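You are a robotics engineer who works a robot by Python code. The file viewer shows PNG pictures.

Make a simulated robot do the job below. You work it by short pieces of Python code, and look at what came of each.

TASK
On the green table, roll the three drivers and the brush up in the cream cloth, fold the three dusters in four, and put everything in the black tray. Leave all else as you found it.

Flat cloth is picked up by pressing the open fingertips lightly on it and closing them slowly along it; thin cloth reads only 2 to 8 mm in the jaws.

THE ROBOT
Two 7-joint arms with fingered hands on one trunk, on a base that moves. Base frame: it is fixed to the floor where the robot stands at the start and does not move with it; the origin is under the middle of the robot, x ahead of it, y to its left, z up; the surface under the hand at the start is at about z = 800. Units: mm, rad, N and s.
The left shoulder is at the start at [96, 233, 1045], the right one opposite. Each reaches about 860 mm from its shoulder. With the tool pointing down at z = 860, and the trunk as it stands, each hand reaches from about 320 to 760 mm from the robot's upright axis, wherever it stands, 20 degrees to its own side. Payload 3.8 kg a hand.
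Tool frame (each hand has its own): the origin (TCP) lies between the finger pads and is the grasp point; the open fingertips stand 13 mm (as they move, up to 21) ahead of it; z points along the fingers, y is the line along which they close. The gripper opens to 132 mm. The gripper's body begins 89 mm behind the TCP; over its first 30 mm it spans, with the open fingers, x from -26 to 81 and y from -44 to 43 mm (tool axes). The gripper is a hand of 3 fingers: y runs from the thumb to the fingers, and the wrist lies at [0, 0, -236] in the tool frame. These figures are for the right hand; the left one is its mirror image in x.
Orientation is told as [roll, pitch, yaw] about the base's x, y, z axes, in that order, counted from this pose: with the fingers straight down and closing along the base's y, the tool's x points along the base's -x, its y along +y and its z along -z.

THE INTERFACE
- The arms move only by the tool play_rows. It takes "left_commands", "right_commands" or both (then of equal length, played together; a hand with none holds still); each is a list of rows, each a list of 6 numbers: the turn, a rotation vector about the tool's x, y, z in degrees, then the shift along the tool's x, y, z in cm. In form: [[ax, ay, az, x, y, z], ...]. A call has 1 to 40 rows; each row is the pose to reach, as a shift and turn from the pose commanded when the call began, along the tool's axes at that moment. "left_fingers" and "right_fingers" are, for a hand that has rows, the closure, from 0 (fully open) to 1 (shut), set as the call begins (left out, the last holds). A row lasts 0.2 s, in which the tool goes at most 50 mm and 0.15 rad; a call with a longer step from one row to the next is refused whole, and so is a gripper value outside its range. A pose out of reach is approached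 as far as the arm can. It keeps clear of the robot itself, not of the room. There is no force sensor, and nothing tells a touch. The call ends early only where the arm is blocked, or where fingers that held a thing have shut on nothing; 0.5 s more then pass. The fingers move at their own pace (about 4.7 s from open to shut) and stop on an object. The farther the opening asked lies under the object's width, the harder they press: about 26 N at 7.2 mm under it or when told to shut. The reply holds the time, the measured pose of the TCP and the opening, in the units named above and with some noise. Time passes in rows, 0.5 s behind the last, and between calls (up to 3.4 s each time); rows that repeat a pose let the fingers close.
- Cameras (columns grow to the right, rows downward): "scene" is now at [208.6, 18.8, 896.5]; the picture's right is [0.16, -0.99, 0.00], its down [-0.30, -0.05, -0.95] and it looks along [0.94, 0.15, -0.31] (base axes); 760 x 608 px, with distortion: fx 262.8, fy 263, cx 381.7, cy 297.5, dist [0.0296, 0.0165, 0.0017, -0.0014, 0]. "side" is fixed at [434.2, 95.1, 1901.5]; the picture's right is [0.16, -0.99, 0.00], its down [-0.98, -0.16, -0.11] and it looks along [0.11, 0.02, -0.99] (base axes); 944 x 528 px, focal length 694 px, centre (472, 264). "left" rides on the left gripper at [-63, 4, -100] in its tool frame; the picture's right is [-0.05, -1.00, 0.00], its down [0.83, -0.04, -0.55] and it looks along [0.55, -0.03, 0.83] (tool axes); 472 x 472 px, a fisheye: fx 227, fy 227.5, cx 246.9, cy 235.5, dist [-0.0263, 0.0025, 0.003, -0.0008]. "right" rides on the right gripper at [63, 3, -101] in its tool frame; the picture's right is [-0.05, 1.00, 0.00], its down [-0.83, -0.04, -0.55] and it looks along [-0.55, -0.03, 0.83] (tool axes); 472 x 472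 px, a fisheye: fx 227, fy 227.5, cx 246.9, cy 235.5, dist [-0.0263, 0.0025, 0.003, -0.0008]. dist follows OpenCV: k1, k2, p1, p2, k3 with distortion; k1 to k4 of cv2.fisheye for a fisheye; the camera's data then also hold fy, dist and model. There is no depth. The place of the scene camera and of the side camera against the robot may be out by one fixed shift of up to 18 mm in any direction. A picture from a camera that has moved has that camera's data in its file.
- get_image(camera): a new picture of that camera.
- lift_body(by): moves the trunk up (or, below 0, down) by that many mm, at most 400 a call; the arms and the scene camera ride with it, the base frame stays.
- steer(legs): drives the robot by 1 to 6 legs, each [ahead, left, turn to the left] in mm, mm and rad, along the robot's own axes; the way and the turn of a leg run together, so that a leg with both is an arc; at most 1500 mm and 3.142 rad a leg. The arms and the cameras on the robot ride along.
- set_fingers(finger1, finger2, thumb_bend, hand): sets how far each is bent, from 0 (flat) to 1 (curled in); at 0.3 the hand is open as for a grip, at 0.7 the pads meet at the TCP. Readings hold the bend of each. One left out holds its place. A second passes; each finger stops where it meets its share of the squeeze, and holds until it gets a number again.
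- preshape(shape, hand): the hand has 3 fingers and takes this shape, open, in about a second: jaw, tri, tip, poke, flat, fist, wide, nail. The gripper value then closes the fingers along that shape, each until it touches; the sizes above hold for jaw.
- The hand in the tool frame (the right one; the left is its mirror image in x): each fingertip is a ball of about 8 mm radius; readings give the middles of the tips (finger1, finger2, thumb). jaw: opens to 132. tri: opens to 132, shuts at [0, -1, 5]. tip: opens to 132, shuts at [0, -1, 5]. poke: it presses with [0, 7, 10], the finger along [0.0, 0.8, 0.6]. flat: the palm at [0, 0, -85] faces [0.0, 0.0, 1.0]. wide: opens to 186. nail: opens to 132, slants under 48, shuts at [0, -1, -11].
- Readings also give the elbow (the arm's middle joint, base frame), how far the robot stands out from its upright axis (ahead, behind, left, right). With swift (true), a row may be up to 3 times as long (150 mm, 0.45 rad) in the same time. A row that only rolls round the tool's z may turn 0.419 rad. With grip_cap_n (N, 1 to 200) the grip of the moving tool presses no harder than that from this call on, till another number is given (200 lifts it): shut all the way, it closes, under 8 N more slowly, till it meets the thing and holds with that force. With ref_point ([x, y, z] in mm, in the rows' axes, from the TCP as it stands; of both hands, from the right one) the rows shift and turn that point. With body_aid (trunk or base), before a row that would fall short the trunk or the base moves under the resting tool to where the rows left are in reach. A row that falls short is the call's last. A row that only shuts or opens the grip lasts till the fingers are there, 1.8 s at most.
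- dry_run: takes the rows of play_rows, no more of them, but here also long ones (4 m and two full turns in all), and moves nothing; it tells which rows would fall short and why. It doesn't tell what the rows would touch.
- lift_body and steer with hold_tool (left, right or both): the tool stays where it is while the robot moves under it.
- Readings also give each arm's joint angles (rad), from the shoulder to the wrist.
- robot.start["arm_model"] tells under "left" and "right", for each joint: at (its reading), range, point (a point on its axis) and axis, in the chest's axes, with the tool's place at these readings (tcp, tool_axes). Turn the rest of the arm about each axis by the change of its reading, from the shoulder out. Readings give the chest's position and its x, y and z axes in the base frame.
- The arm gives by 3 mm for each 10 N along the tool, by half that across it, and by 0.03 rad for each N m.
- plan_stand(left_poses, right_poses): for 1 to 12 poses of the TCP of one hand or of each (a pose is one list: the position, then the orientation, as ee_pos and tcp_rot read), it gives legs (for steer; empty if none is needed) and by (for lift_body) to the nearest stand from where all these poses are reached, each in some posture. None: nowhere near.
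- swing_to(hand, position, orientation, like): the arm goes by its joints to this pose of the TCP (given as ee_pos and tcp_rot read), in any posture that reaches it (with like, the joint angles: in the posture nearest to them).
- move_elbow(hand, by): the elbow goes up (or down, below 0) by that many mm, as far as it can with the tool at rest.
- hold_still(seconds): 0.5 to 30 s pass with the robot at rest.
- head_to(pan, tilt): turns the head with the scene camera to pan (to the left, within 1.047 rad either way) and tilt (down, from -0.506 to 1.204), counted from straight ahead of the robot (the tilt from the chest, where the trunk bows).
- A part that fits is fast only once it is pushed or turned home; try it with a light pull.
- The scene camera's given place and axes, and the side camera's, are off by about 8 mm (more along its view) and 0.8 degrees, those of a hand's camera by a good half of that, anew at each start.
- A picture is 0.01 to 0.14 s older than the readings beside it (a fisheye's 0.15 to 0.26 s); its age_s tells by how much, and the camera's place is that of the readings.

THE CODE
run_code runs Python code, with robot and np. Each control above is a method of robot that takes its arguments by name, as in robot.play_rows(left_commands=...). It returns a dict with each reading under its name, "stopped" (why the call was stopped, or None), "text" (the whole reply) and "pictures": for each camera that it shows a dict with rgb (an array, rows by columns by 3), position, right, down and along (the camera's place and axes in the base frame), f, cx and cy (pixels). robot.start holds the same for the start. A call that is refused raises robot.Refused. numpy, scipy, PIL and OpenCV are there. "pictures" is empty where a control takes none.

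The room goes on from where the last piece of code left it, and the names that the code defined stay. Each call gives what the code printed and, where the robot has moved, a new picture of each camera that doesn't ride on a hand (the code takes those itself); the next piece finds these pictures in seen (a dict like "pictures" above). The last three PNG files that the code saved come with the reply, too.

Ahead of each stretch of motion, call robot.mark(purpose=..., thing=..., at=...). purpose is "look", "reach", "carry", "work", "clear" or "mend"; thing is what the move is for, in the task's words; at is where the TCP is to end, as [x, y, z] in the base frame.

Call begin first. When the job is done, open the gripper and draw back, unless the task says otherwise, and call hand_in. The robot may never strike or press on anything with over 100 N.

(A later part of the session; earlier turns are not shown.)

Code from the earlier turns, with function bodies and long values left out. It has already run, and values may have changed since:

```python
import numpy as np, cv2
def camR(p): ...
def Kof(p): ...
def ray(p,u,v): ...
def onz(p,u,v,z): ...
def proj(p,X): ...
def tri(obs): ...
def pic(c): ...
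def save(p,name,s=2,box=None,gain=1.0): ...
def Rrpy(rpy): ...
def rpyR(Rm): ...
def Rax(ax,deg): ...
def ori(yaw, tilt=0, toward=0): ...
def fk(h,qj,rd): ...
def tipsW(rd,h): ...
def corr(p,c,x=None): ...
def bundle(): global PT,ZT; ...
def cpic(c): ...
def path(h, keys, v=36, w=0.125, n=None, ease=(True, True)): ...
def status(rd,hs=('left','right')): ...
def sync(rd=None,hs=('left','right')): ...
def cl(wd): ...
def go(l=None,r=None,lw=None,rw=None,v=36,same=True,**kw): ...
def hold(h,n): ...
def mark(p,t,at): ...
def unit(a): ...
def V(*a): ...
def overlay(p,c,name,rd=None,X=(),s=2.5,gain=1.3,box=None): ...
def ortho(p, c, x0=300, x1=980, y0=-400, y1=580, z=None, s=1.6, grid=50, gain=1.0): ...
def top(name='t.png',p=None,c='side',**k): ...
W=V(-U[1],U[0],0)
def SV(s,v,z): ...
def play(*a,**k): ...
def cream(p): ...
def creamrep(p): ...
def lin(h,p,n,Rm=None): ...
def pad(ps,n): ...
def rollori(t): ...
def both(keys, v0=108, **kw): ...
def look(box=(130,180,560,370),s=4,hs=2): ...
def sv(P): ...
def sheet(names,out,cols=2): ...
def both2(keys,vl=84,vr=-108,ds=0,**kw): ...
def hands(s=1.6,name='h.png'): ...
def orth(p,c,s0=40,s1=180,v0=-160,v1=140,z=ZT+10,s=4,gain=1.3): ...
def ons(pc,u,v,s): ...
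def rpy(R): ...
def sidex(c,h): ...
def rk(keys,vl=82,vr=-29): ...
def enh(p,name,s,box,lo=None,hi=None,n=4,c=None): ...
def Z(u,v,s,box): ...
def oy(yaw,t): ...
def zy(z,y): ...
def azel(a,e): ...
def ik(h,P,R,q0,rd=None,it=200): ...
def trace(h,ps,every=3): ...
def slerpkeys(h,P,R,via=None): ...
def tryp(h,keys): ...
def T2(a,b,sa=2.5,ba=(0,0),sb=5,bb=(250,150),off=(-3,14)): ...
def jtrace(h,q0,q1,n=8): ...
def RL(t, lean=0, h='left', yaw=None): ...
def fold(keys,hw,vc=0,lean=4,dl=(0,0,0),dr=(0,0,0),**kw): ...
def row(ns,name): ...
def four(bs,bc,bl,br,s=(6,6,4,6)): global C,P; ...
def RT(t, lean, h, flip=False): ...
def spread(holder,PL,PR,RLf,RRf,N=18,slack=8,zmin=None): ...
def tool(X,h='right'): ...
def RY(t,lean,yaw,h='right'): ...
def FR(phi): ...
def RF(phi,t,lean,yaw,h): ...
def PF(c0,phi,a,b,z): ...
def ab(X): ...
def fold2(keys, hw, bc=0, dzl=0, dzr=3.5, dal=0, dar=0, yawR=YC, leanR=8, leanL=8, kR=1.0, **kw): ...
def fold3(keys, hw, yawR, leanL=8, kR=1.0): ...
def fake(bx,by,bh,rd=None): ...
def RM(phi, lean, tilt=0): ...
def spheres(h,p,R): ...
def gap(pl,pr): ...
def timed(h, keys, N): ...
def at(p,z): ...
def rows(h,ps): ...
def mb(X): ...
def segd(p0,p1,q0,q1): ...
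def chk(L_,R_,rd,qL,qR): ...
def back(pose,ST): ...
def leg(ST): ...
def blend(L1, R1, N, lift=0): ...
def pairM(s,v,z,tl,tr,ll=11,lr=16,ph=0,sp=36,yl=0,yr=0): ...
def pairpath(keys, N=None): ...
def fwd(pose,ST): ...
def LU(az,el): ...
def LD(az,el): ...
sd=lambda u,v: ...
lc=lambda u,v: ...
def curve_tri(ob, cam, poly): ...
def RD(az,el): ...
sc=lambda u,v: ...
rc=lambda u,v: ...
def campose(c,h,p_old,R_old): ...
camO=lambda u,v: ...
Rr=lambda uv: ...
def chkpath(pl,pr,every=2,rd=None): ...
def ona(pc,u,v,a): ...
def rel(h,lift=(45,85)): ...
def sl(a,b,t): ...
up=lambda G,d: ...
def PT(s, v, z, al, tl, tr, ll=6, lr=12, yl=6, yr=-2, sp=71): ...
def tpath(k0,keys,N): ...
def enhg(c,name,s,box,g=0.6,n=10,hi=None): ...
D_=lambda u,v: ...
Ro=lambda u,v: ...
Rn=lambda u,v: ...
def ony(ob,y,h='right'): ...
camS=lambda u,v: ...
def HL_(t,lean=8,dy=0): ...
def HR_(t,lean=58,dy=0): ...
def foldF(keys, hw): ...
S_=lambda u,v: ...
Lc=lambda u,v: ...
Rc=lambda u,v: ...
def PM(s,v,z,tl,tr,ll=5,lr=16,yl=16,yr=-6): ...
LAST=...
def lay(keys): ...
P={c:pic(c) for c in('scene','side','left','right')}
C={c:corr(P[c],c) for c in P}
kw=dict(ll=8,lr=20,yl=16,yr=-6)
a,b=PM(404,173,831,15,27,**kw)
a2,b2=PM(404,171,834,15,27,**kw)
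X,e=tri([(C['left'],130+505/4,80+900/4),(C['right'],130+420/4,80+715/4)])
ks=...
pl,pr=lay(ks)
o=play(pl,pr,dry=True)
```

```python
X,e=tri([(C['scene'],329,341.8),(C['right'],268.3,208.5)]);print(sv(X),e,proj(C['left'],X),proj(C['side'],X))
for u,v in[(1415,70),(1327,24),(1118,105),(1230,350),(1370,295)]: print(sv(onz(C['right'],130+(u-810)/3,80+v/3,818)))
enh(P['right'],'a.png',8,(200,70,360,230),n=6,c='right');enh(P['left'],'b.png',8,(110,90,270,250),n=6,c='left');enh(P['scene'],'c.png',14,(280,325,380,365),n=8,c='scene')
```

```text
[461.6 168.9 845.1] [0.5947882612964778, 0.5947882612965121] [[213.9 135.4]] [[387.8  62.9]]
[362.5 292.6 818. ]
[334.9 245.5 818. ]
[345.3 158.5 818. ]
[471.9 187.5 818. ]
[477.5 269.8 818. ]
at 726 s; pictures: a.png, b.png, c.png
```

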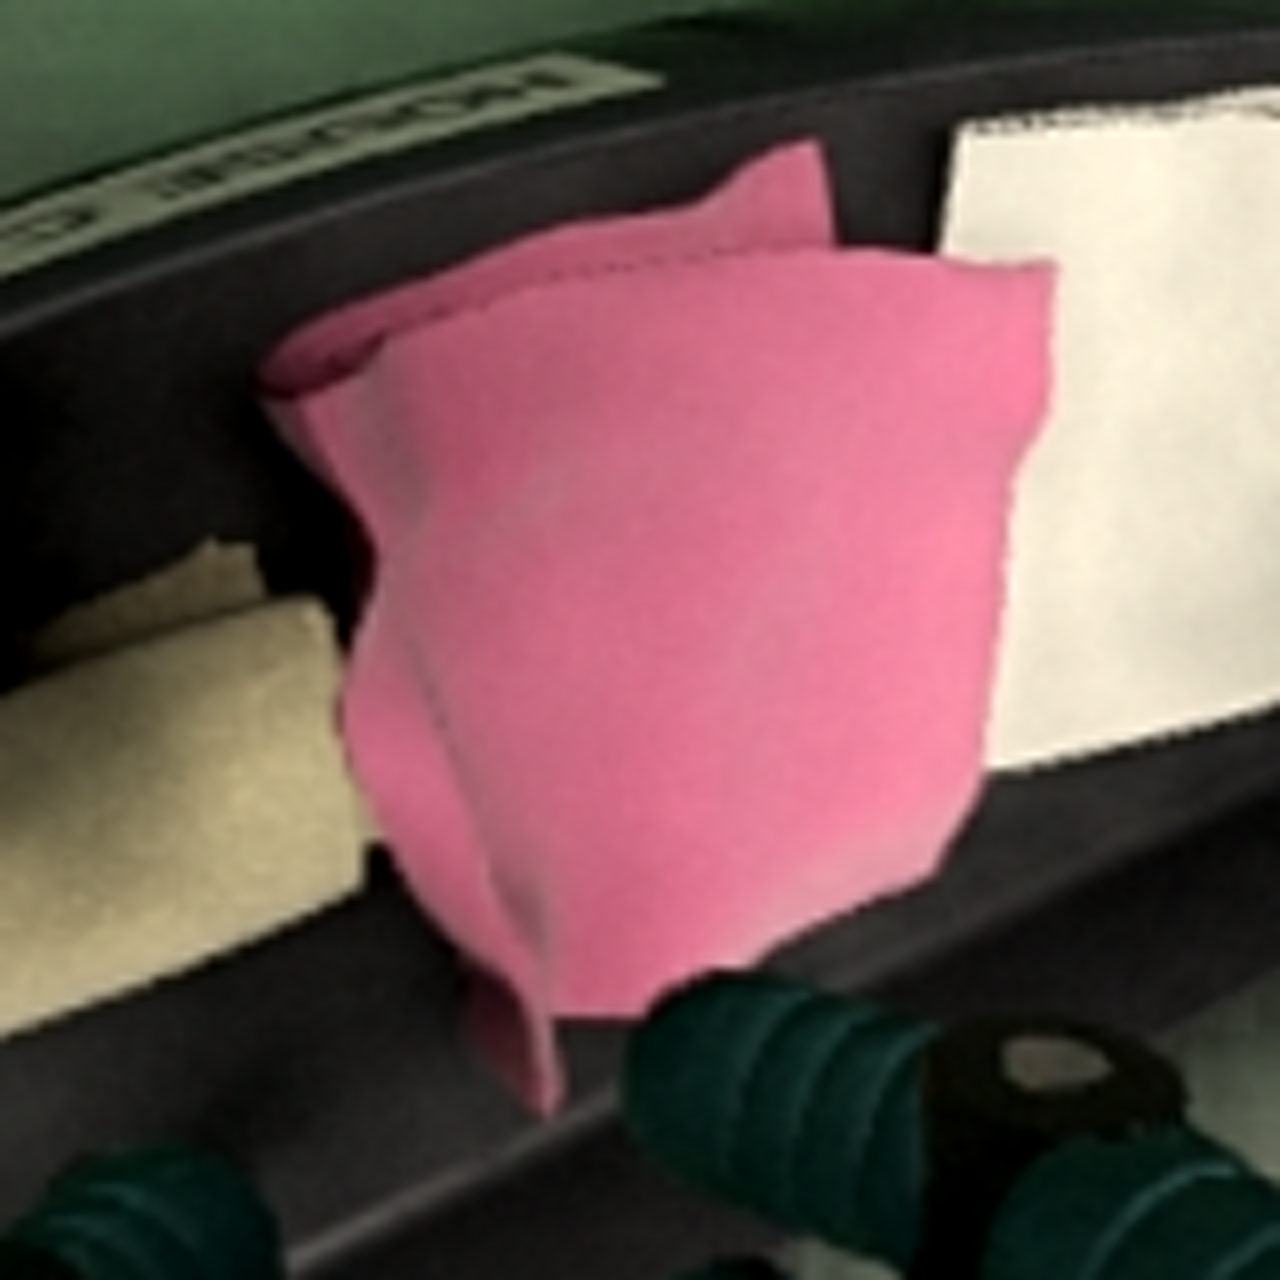

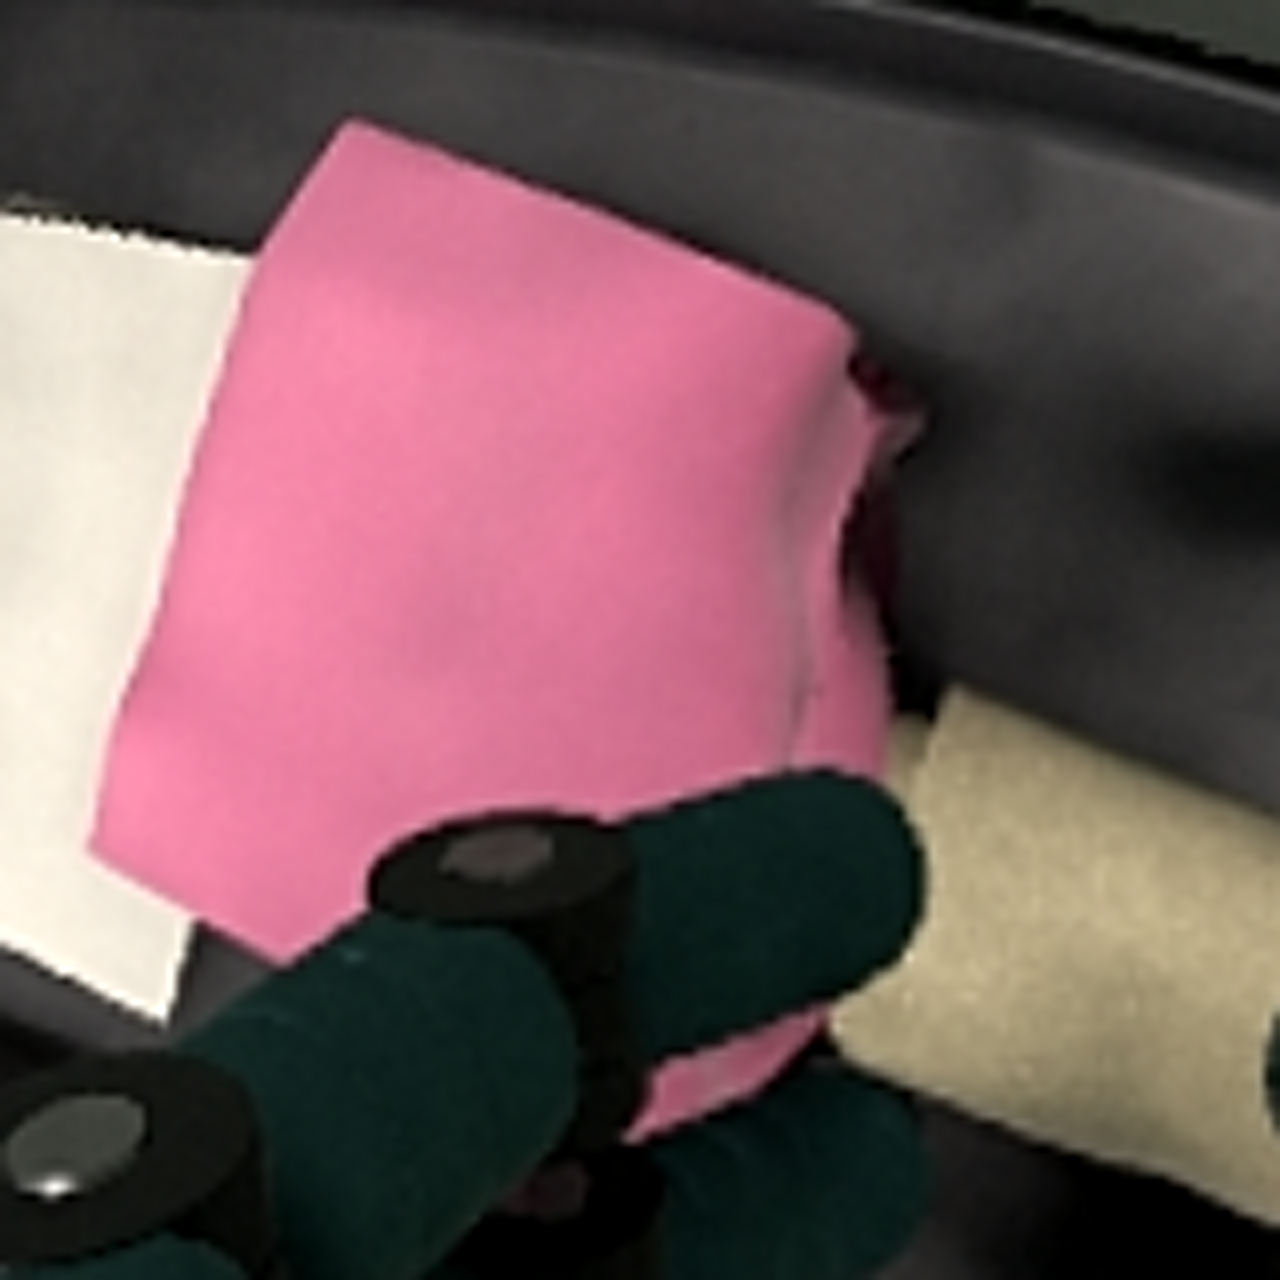

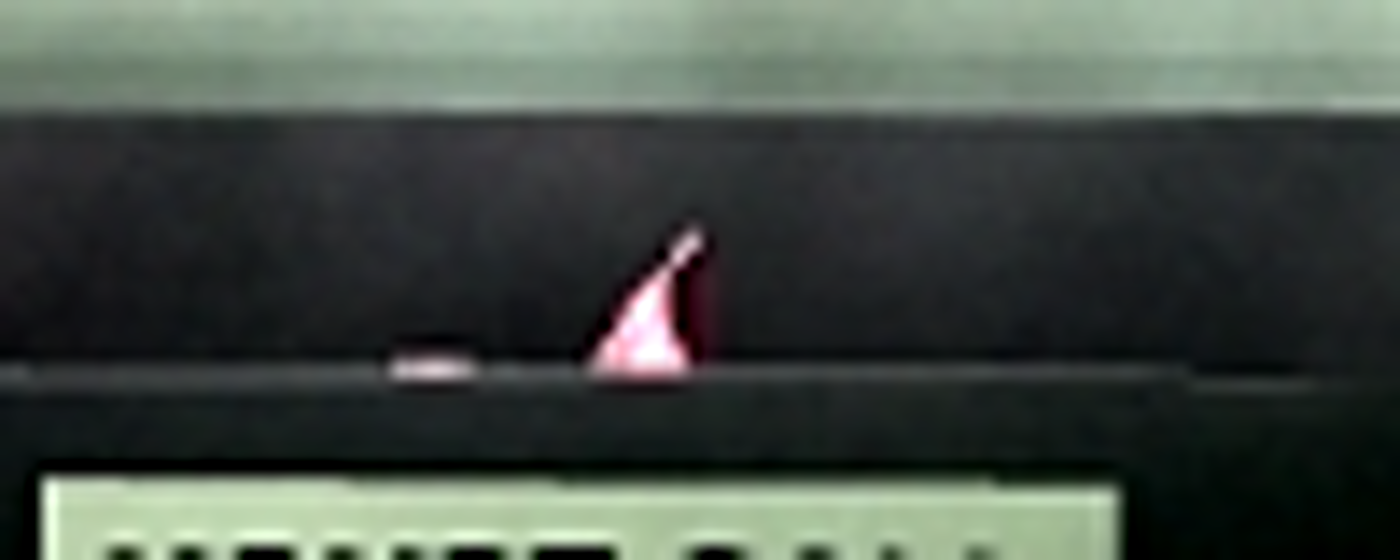

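```python
C_hi=dict(C)
outR=[(262,395),(320,470),(375,550),(360,620),(340,700),(355,780),(400,870),(460,950),(520,990)]
for u,v in outR: print(sv(onz(C['right'],200+u/8,70+v/8,830)),end=' ')
print()
for u,v in [(390,340),(410,500),(400,620),(480,850)]: print('valley',sv(onz(C['right'],200+u/8,70+v/8,826)),end=' ')
print()
for u,v in [(815,140),(835,245),(700,205),(540,235)]: print('bottom',sv(onz(C['right'],200+u/8,70+v/8,812)),end=' ')
print()
print(tri([(C['right'],200+1057/8,70+263/8),(C['left'],110+90/8,90+850/8)])[0].round(1),sv(tri([(C['right'],200+1057/8,70+263/8),(C['left'],110+90/8,90+850/8)])[0]))
print(sv(tri([(C['right'],200+938/8,70+872/8),(C['left'],110+352/8,90+118/8)])[0]))
print(sv(C['right']['position']),sv(C['left']['position']))
for tl,tr,lr in[(15,27,20),(10,20,20),(8,15,22),(5,12,24),(5,8,24),(10,15,20)]:
    a,b=PM(404,170,826,tl,tr,ll=8,lr=lr)
    print(tl,tr,lr,chk(a,b,LAST,np.array(LAST['left_joint angles']),np.array(LAST['right_joint angles'])))
```

```text
[344.9 153.3 830. ] [357.  158.5 830. ] [370.4 163.7 830. ] [379.4 160.  830. ] [389.7 155.2 830. ] [402.6 155.  830. ] [420. 159. 830.] [438.6 166.  830. ] [451.3 174.9 830. ] 
valley [344.8 172.3 826. ] valley [367.3 171.3 826. ] valley [383.9 167.1 826. ] valley [425.8 173.5 826. ] 
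bottom [336.2 249.7 812. ] bottom [353.7 252.4 812. ] bottom [342.7 228.7 812. ] bottom [341.5 202.7 812. ] 
[732.3 393.6 823.8] [359.  282.3 823.8]
[479.6 265.8 816.3]
[ 265.9   83.9 1020.4] [ 470.1  110.9 1055.7]
15 27 20 Lq4 0.65 q6 1.57 e 0.000 | Rq4 1.39 e 0.000 | arms 92 hands 10
10 20 20 Lq4 0.72 q6 1.54 e 0.000 | Rq4 1.32 e 0.000 | arms 88 hands 10
8 15 22 Lq4 0.75 q6 1.53 e 0.000 | Rq4 1.29 e 0.000 | arms 83 hands 12
5 12 24 Lq4 0.78 q6 1.51 e 0.000 | Rq4 1.29 e 0.000 | arms 87 hands 15
5 8 24 Lq4 0.78 q6 1.51 e 0.000 | Rq4 1.23 e 0.000 | arms 75 hands 15
10 15 20 Lq4 0.72 q6 1.54 e 0.000 | Rq4 1.25 e 0.000 | arms 73 hands 7
at 726 s; pictures: none, as the robot has not moved
```

```python
ks=[(3,400,150,900,10,22,8,20,16,-6),(6,403,171,862,10,20,8,21,16,-6)]
pl,pr=lay(ks);chkpath(pl,pr,3)
o=play(pl,pr,dry=True)
if 'every row' in o['text']:
    mark('mend','pink duster',pl[-1][0])
    play(pl,pr)
    P={c:pic(c) for c in('scene','side','left','right')};C={c:corr(P[c],c) for c in P}
    enh(P['right'],'a.png',6,(170,80,370,330),n=6,c='right');enh(P['left'],'b.png',6,(110,80,310,330),n=6,c='left')
```

```text
2 d 70 Lq4 0.62 q6 1.65 e 0.000 | Rq4 1.39 e 0.000 | arms 88 hands 10 q7 [-0.7 -0.1] Rq6 -1.13
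5 d 70 Lq4 0.71 q6 1.59 e 0.000 | Rq4 1.33 e 0.000 | arms 87 hands 12 q7 [-0.7 -0.1] Rq6 -1.10
every row is in reach
left fingertips at the last pose, as now bent (base frame): [[824.0, 311.0, 862.0], [802.0, 303.0, 858.0], [826.0, 271.0, 856.0]]
right fingertips at the last pose, as now bent (base frame): [[741.0, 304.0, 865.0], [764.0, 301.0, 872.0], [751.0, 265.0, 854.0]]
left [818.8, 288.9, 862.5] err [-0.8  0.   0.5] [-0.   0.  -0.1] w 22.4 tips [[-12.1, 18.9, 5.5], [11.8, 18.9, 5.3], [-0.1, -20.2, 3.4]] q [2.19, 0.54, -1.42, 0.73, -1.65, 1.59, -0.68]
right [750.3, 283.6, 865.7] err [0.1 0.2 0.2] [0.1 0.1 0. ] w 22.8 tips [[12.1, 19.2, 5.6], [-12.1, 20.0, 5.1], [-0.3, -21.3, 4.4]] q [2.19, 0.58, -1.42, 1.33, 1.45, -1.1, -0.08]
at 727 s; pictures: scene, side, a.png, b.png
```

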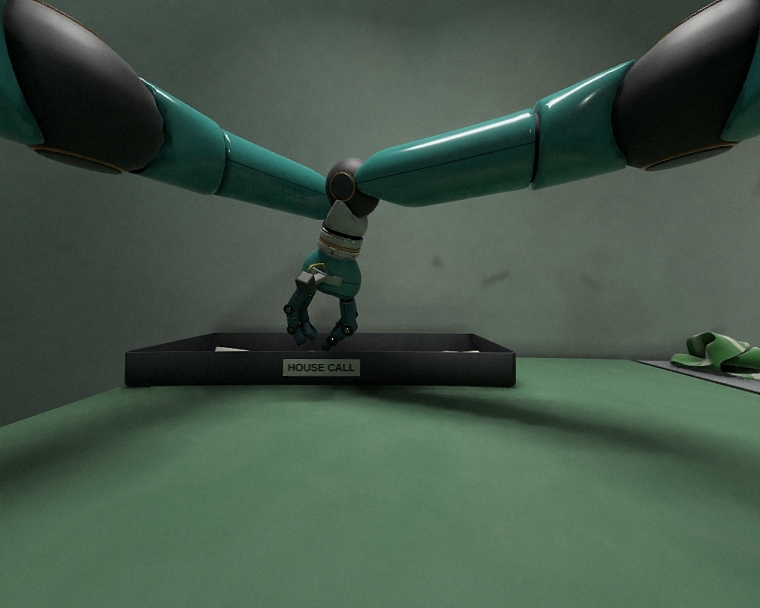

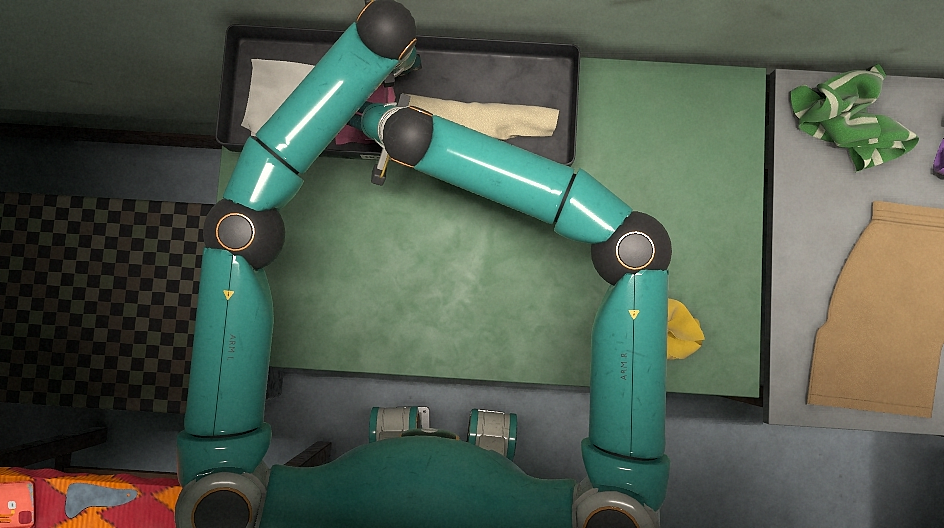

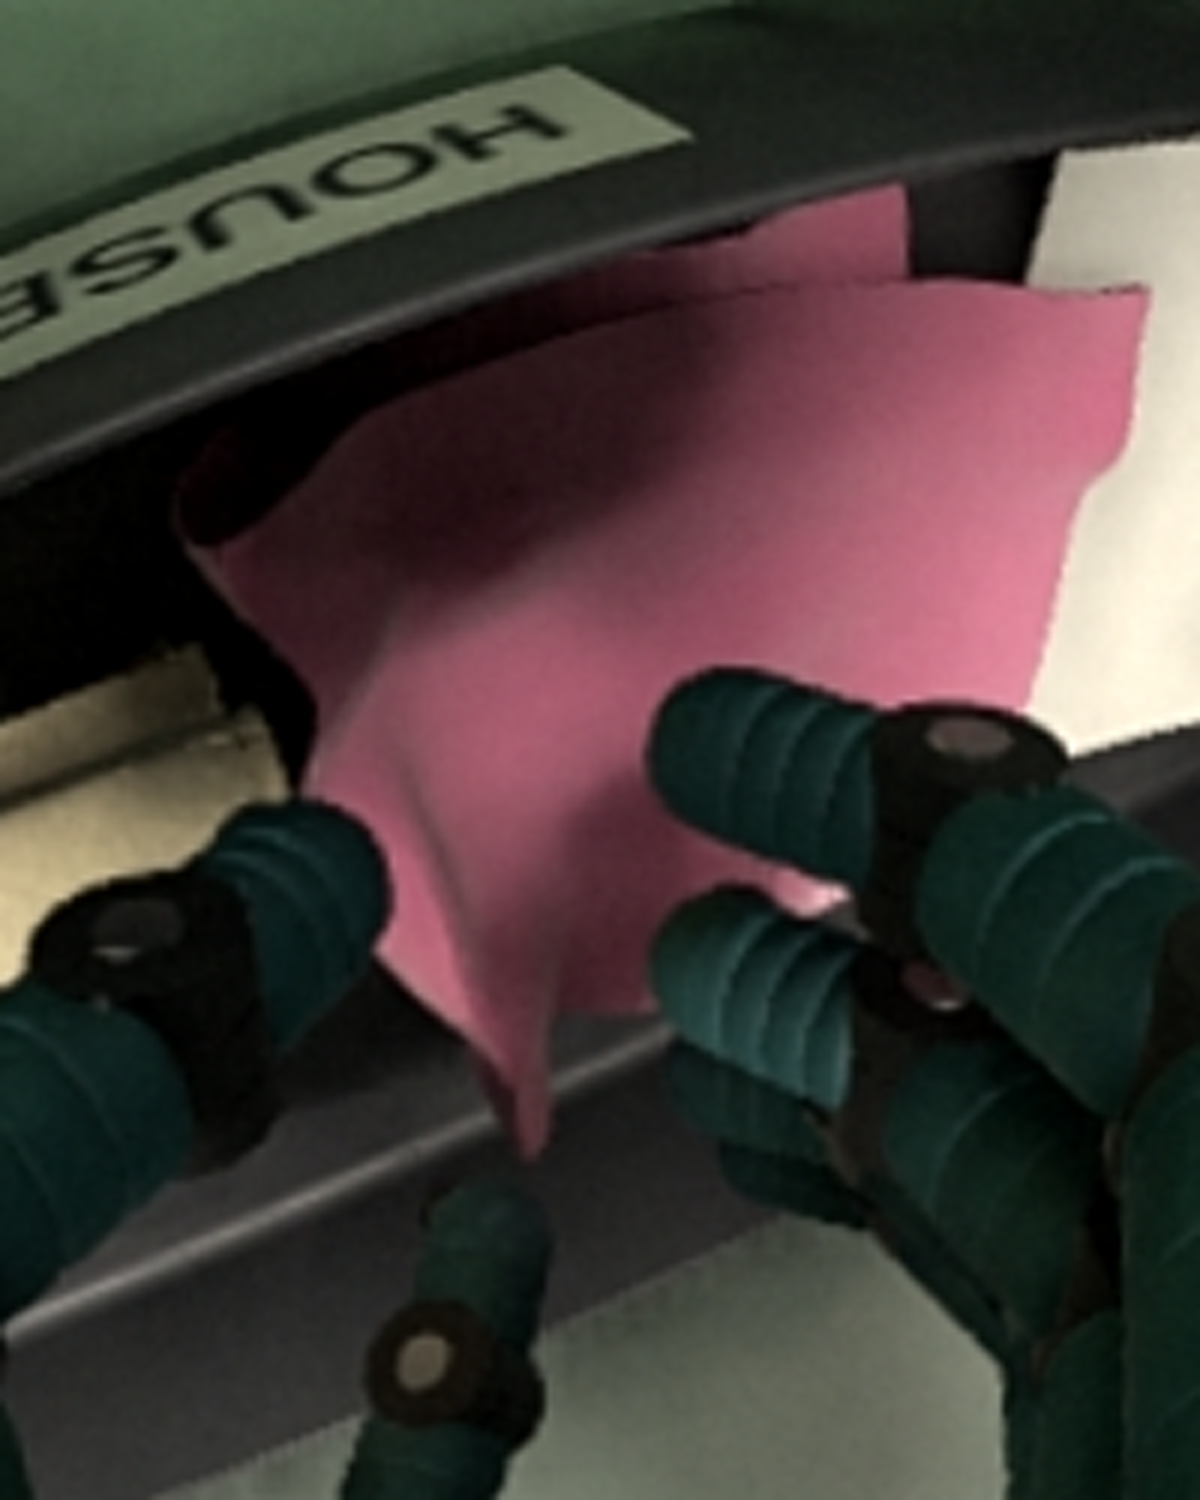

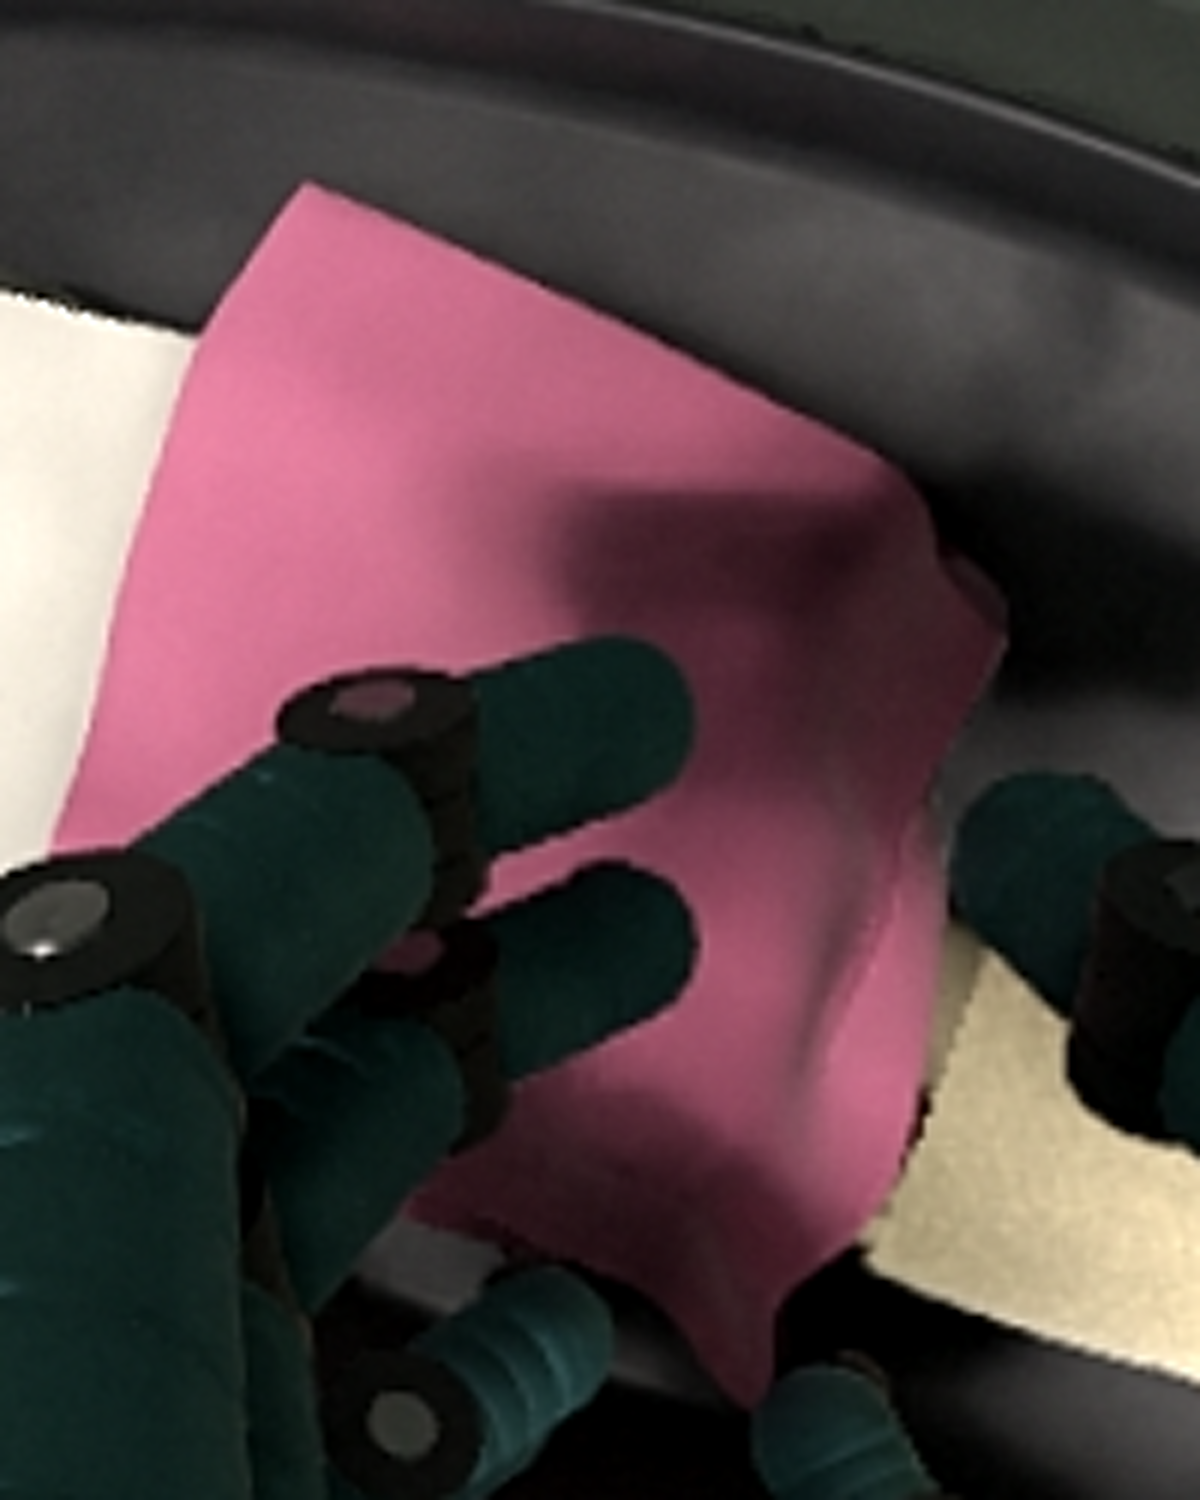

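```python
def T_(*obs):
    X,e=tri(obs);return sv(X),np.round(e,1)
print('near apex',T_((C['right'],202.5,170.8),(C_hi['right'],232.75,119.4),(C['left'],235.8,315)))
print('far apex',T_((C['right'],258.8,273.7),(C_hi['right'],268.75,209.4),(C['left'],277.5,186.7)))
print('far apex',T_((C['right'],258.8,273.7),(C_hi['right'],268.75,209.4),(C['scene'],329,341.8)))
print('notch',T_((C['right'],170+318/6,80+705/6),(C_hi['right'],200+375/8,70+550/8),(C['left'],110+775/6,80+1310/6)))
print('top corner',T_((C['right'],170+1150/6,80+288/6),(C_hi['right'],200+1057/8,70+263/8)))
print('roll corner',T_((C['right'],170+255/6,80+708/6),(C_hi['right'],200+318/8,70+597/8),(C['left'],110+865/6,80+1255/6)))
print('roll tab',T_((C['right'],170+198/6,80+645/6),(C_hi['right'],200+250/8,70+545/8)))
print('far edge bend',T_((C['left'],110+900/6,80+470/6),(C_hi['left'],110+840/8,90+318/8)))
print('near edge',T_((C['right'],170+365/6,80+415/6),(C_hi['right'],200+390/8,70+340/8)))
for h in('left','right'): print(h,[sv(t) for t in tipsW(LAST,h)])
enhg('right','a.png',8,(180,110,300,240),g=0.5)
```

```text
near apex (array([344.7, 154.1, 830.6]), array([2.3, 0.9, 1.4]))
far apex (array([458.7, 166.8, 847. ]), array([3.7, 2.3, 4.4]))
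far apex (array([464.1, 169.9, 843.6]), array([1.5, 0.9, 1.2]))
notch (array([366.7, 159.9, 835.3]), array([2.5, 1.5, 3.6]))
top corner (array([365. , 298.6, 811.8]), array([1., 1.]))
roll corner (array([373.6, 153.2, 826.8]), array([4.4, 3.1, 5.9]))
roll tab (array([373.2, 154.1, 809.7]), array([0.8, 0.8]))
far edge bend (array([467.4, 178.5, 812.1]), array([0.7, 0.7]))
near edge (array([351.2, 179.5, 809.8]), array([0.2, 0.2]))
left [array([444.2, 193.1, 861.7]), array([421.4, 187.1, 857.6]), array([443.1, 152.4, 856.6])]
right [array([361. , 193.3, 864.4]), array([383.3, 188.6, 872.3]), array([368.1, 152.9, 853.9])]
at 727 s; pictures: a.png
```

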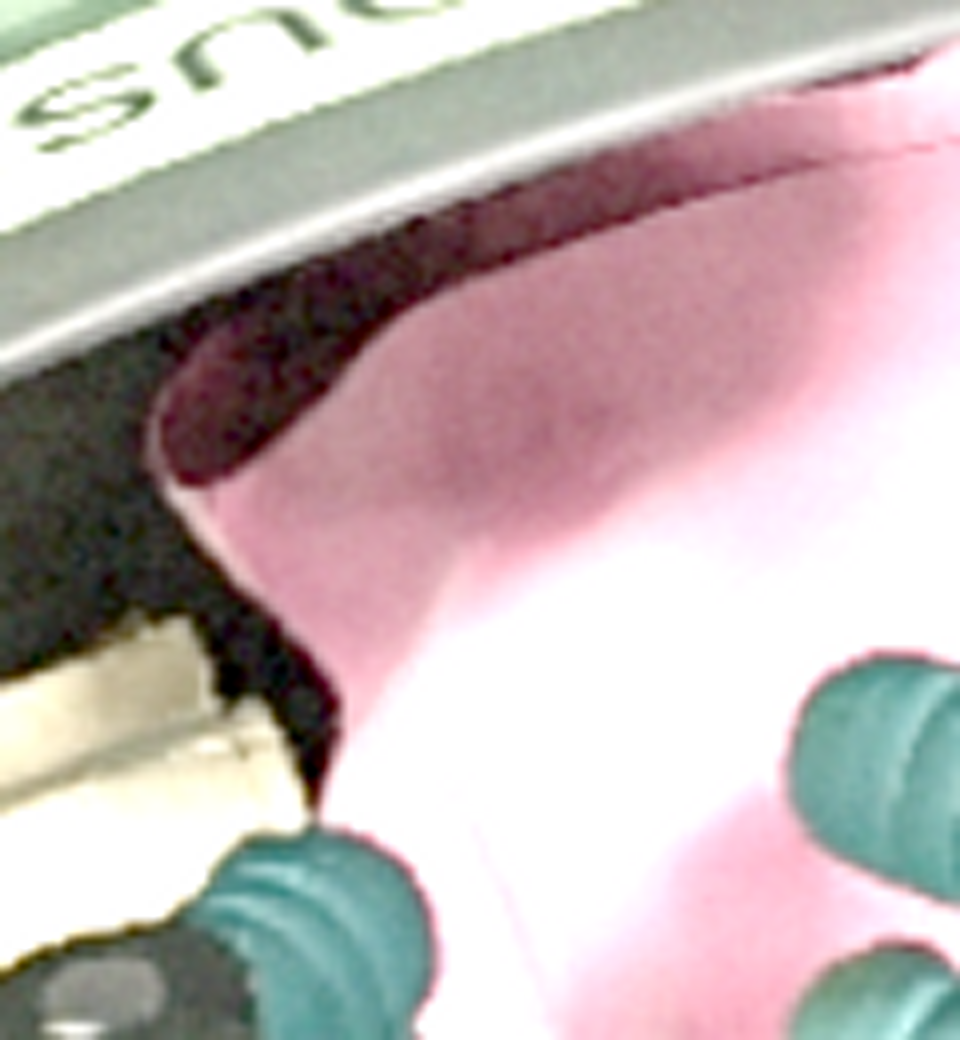

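```python
a,b=PM(403,170,825,8,15,ll=8,lr=22)
b=(SV(367,168,826.5),b[1])
m_a,m_b=(a[0]+V(0,0,16)-2*W,a[1]),(b[0]+V(0,0,18)-2*W,b[1])
print(chk(a,b,LAST,np.array(LAST['left_joint angles']),np.array(LAST['right_joint angles'])))
pl,pr=pairpath([(1.6,m_a,m_b),(4,a,b)])
o=play(pl,pr,dry=True)
if 'every row' in o['text']:
    mark('mend','pink duster',a[0])
    play(pl,pr)
    for h in('left','right'): print(h,[sv(t) for t in tipsW(LAST,h)])
    P={c:pic(c) for c in('scene','side','left','right')};C={c:corr(P[c],c) for c in P}
    enhg('right','a.png',6,(160,140,360,330),g=0.6,hi=160);enhg('left','b.png',6,(150,120,350,370),g=0.6,hi=160)
```

```text
Lq4 0.76 q6 1.52 e 0.000 | Rq4 1.31 e 0.000 | arms 87 hands 14
every row is in reach
left fingertips at the last pose, as now bent (base frame): [[824.0, 310.0, 824.0], [802.0, 302.0, 820.0], [826.0, 269.0, 819.0]]
right fingertips at the last pose, as now bent (base frame): [[740.0, 301.0, 824.0], [763.0, 298.0, 832.0], [750.0, 261.0, 817.0]]
left [818.7, 286.9, 825.6] err [-1.  -1.   0.6] [-0.1  0.  -0.2] w 22.4 tips [[-12.1, 18.9, 5.5], [11.8, 18.9, 5.3], [-0.1, -20.2, 3.4]] q [2.12, 0.55, -1.41, 0.77, -1.65, 1.52, -0.66]
right [749.9, 278.9, 829.9] err [ 0.7 -1.4  3.4] [ 0.2 -0.2 -0. ] w 22.4 tips [[12.1, 19.2, 5.6], [-12.1, 20.0, 5.1], [0.2, -19.5, 3.4]] q [2.17, 0.54, -1.47, 1.31, 1.38, -1.12, -0.04]
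left [array([444., 191., 824.]), array([421.2, 185. , 820.2]), array([442.8, 150.2, 820.4])]
right [array([360.4, 188.5, 826.6]), array([382.5, 184.4, 835.4]), array([366.8, 148.9, 821. ])]
at 729 s; pictures: scene, side, a.png, b.png
```

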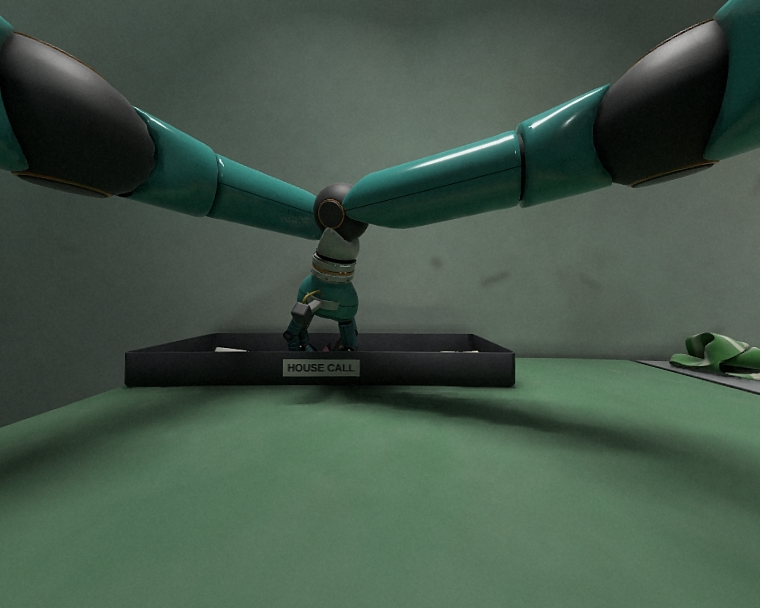

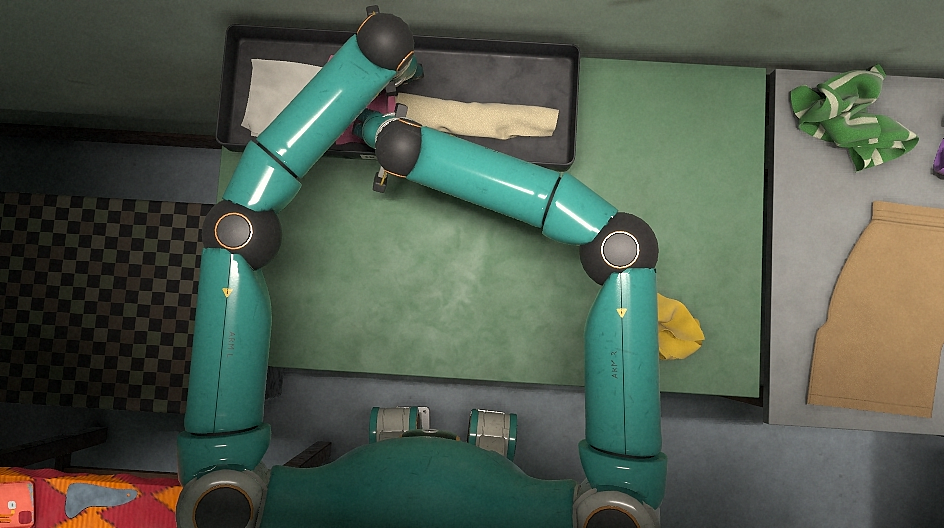

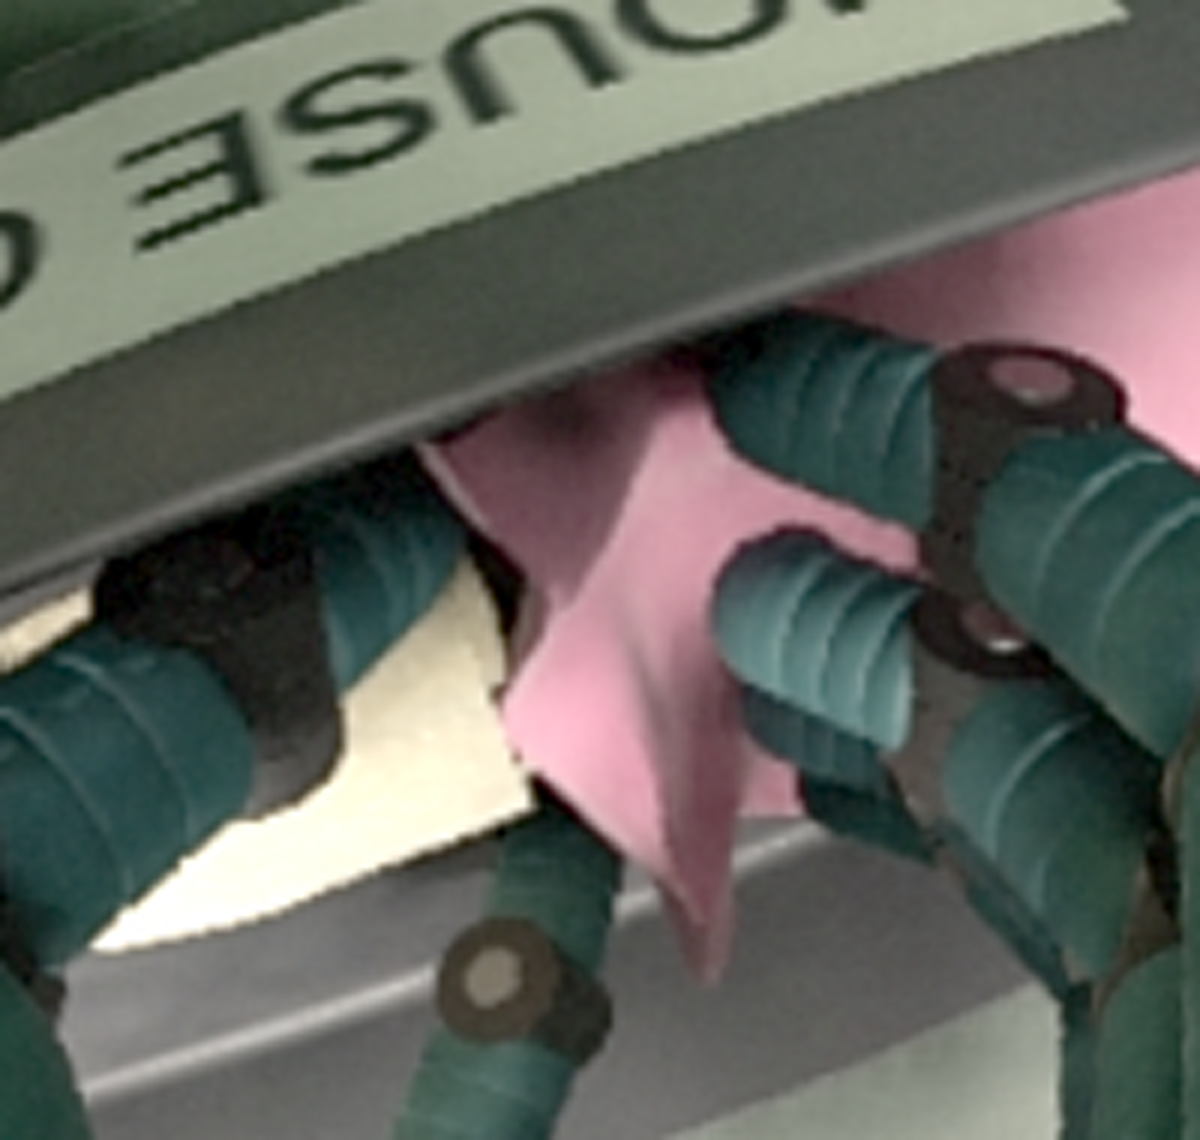

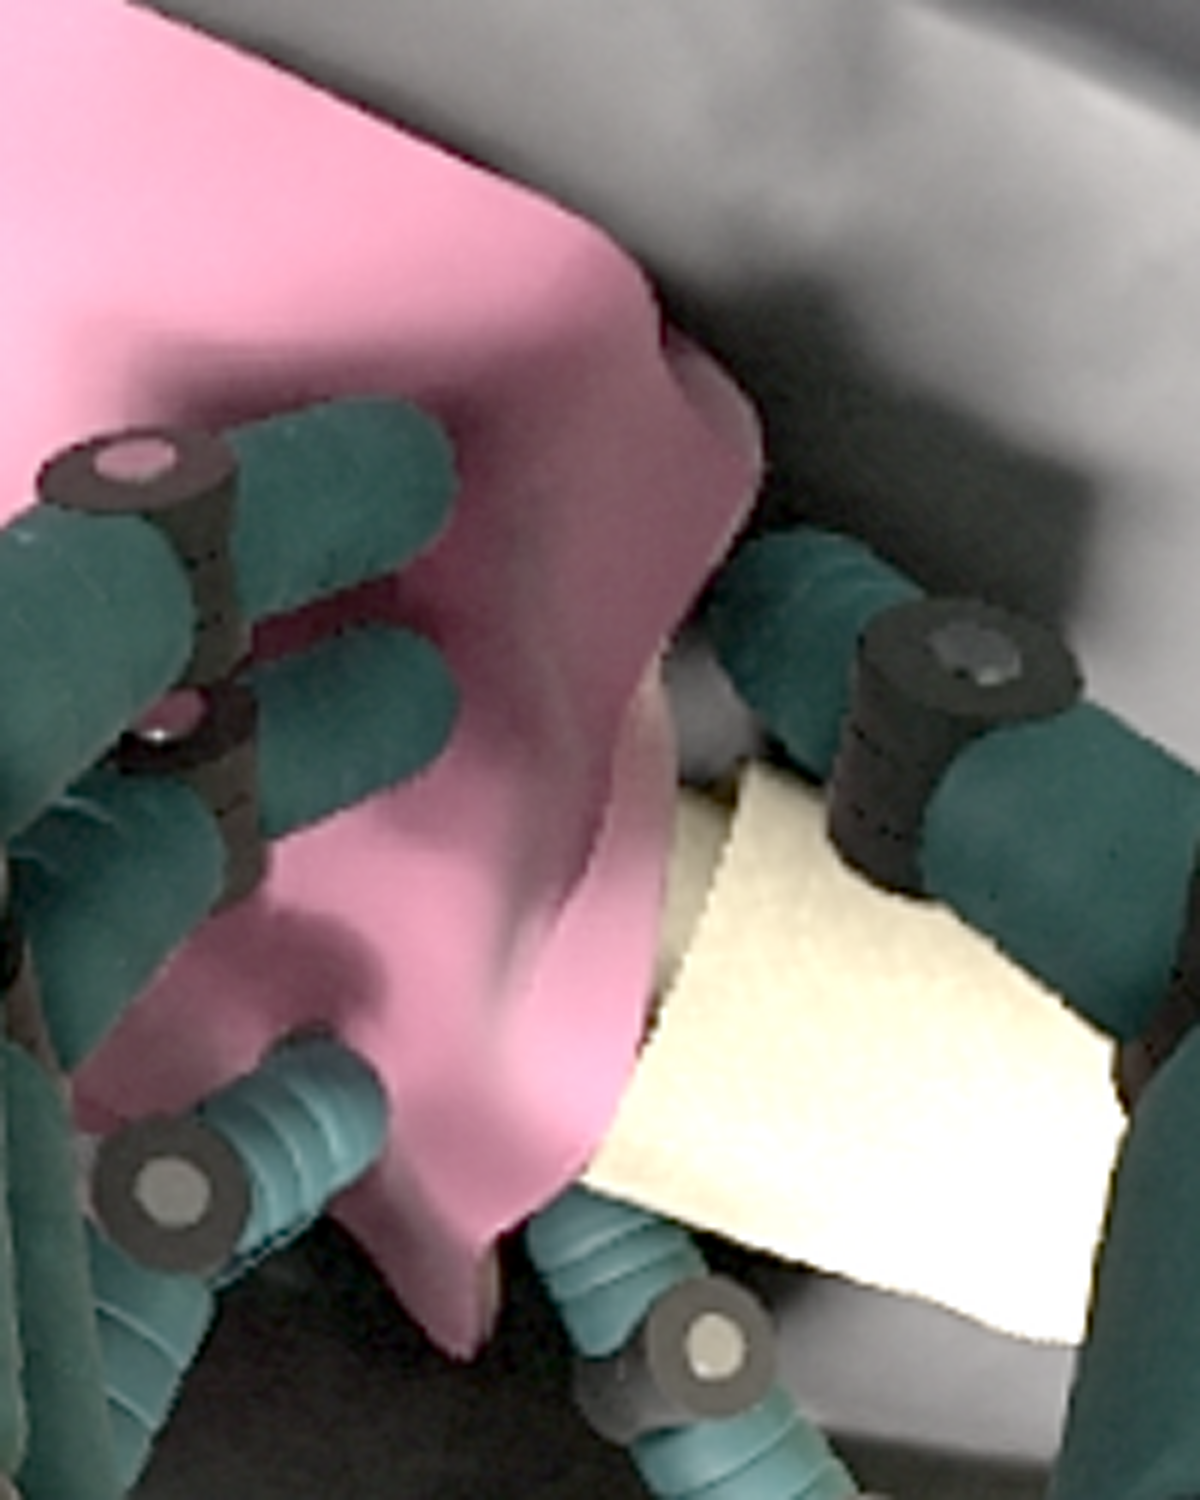

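```python
b=(SV(367,168,830.5),b[1])
pl,pr=pairpath([(1,a,b),(6,a,b)])
play(pl,pr,lw=0,rw=0,grip_cap_n=20)
P={c:pic(c) for c in('scene','side','left','right')};C={c:corr(P[c],c) for c in P}
enhg('right','a.png',6,(160,140,360,330),g=0.6,hi=160);enhg('left','b.png',6,(150,120,350,370),g=0.6,hi=160)
```

```text
left [818.6, 287.1, 826.0] err [-1.1 -0.8  1. ] [-0.1  0.  -0.2] w 0.0 tips [[-12.6, 5.0, 7.4], [12.1, 5.9, 5.4], [0.1, -8.9, 5.6]] q [2.13, 0.55, -1.41, 0.77, -1.65, 1.53, -0.66]
right [750.3, 279.8, 831.7] err [ 1.1 -0.5  1.2] [ 0.1 -0.1 -0. ] w 0.0 tips [[11.9, 6.3, 6.2], [-12.0, 4.6, 7.1], [0.3, -7.2, 5.4]] q [2.17, 0.54, -1.47, 1.31, 1.38, -1.12, -0.05]
at 731 s; pictures: scene, side, a.png, b.png
```

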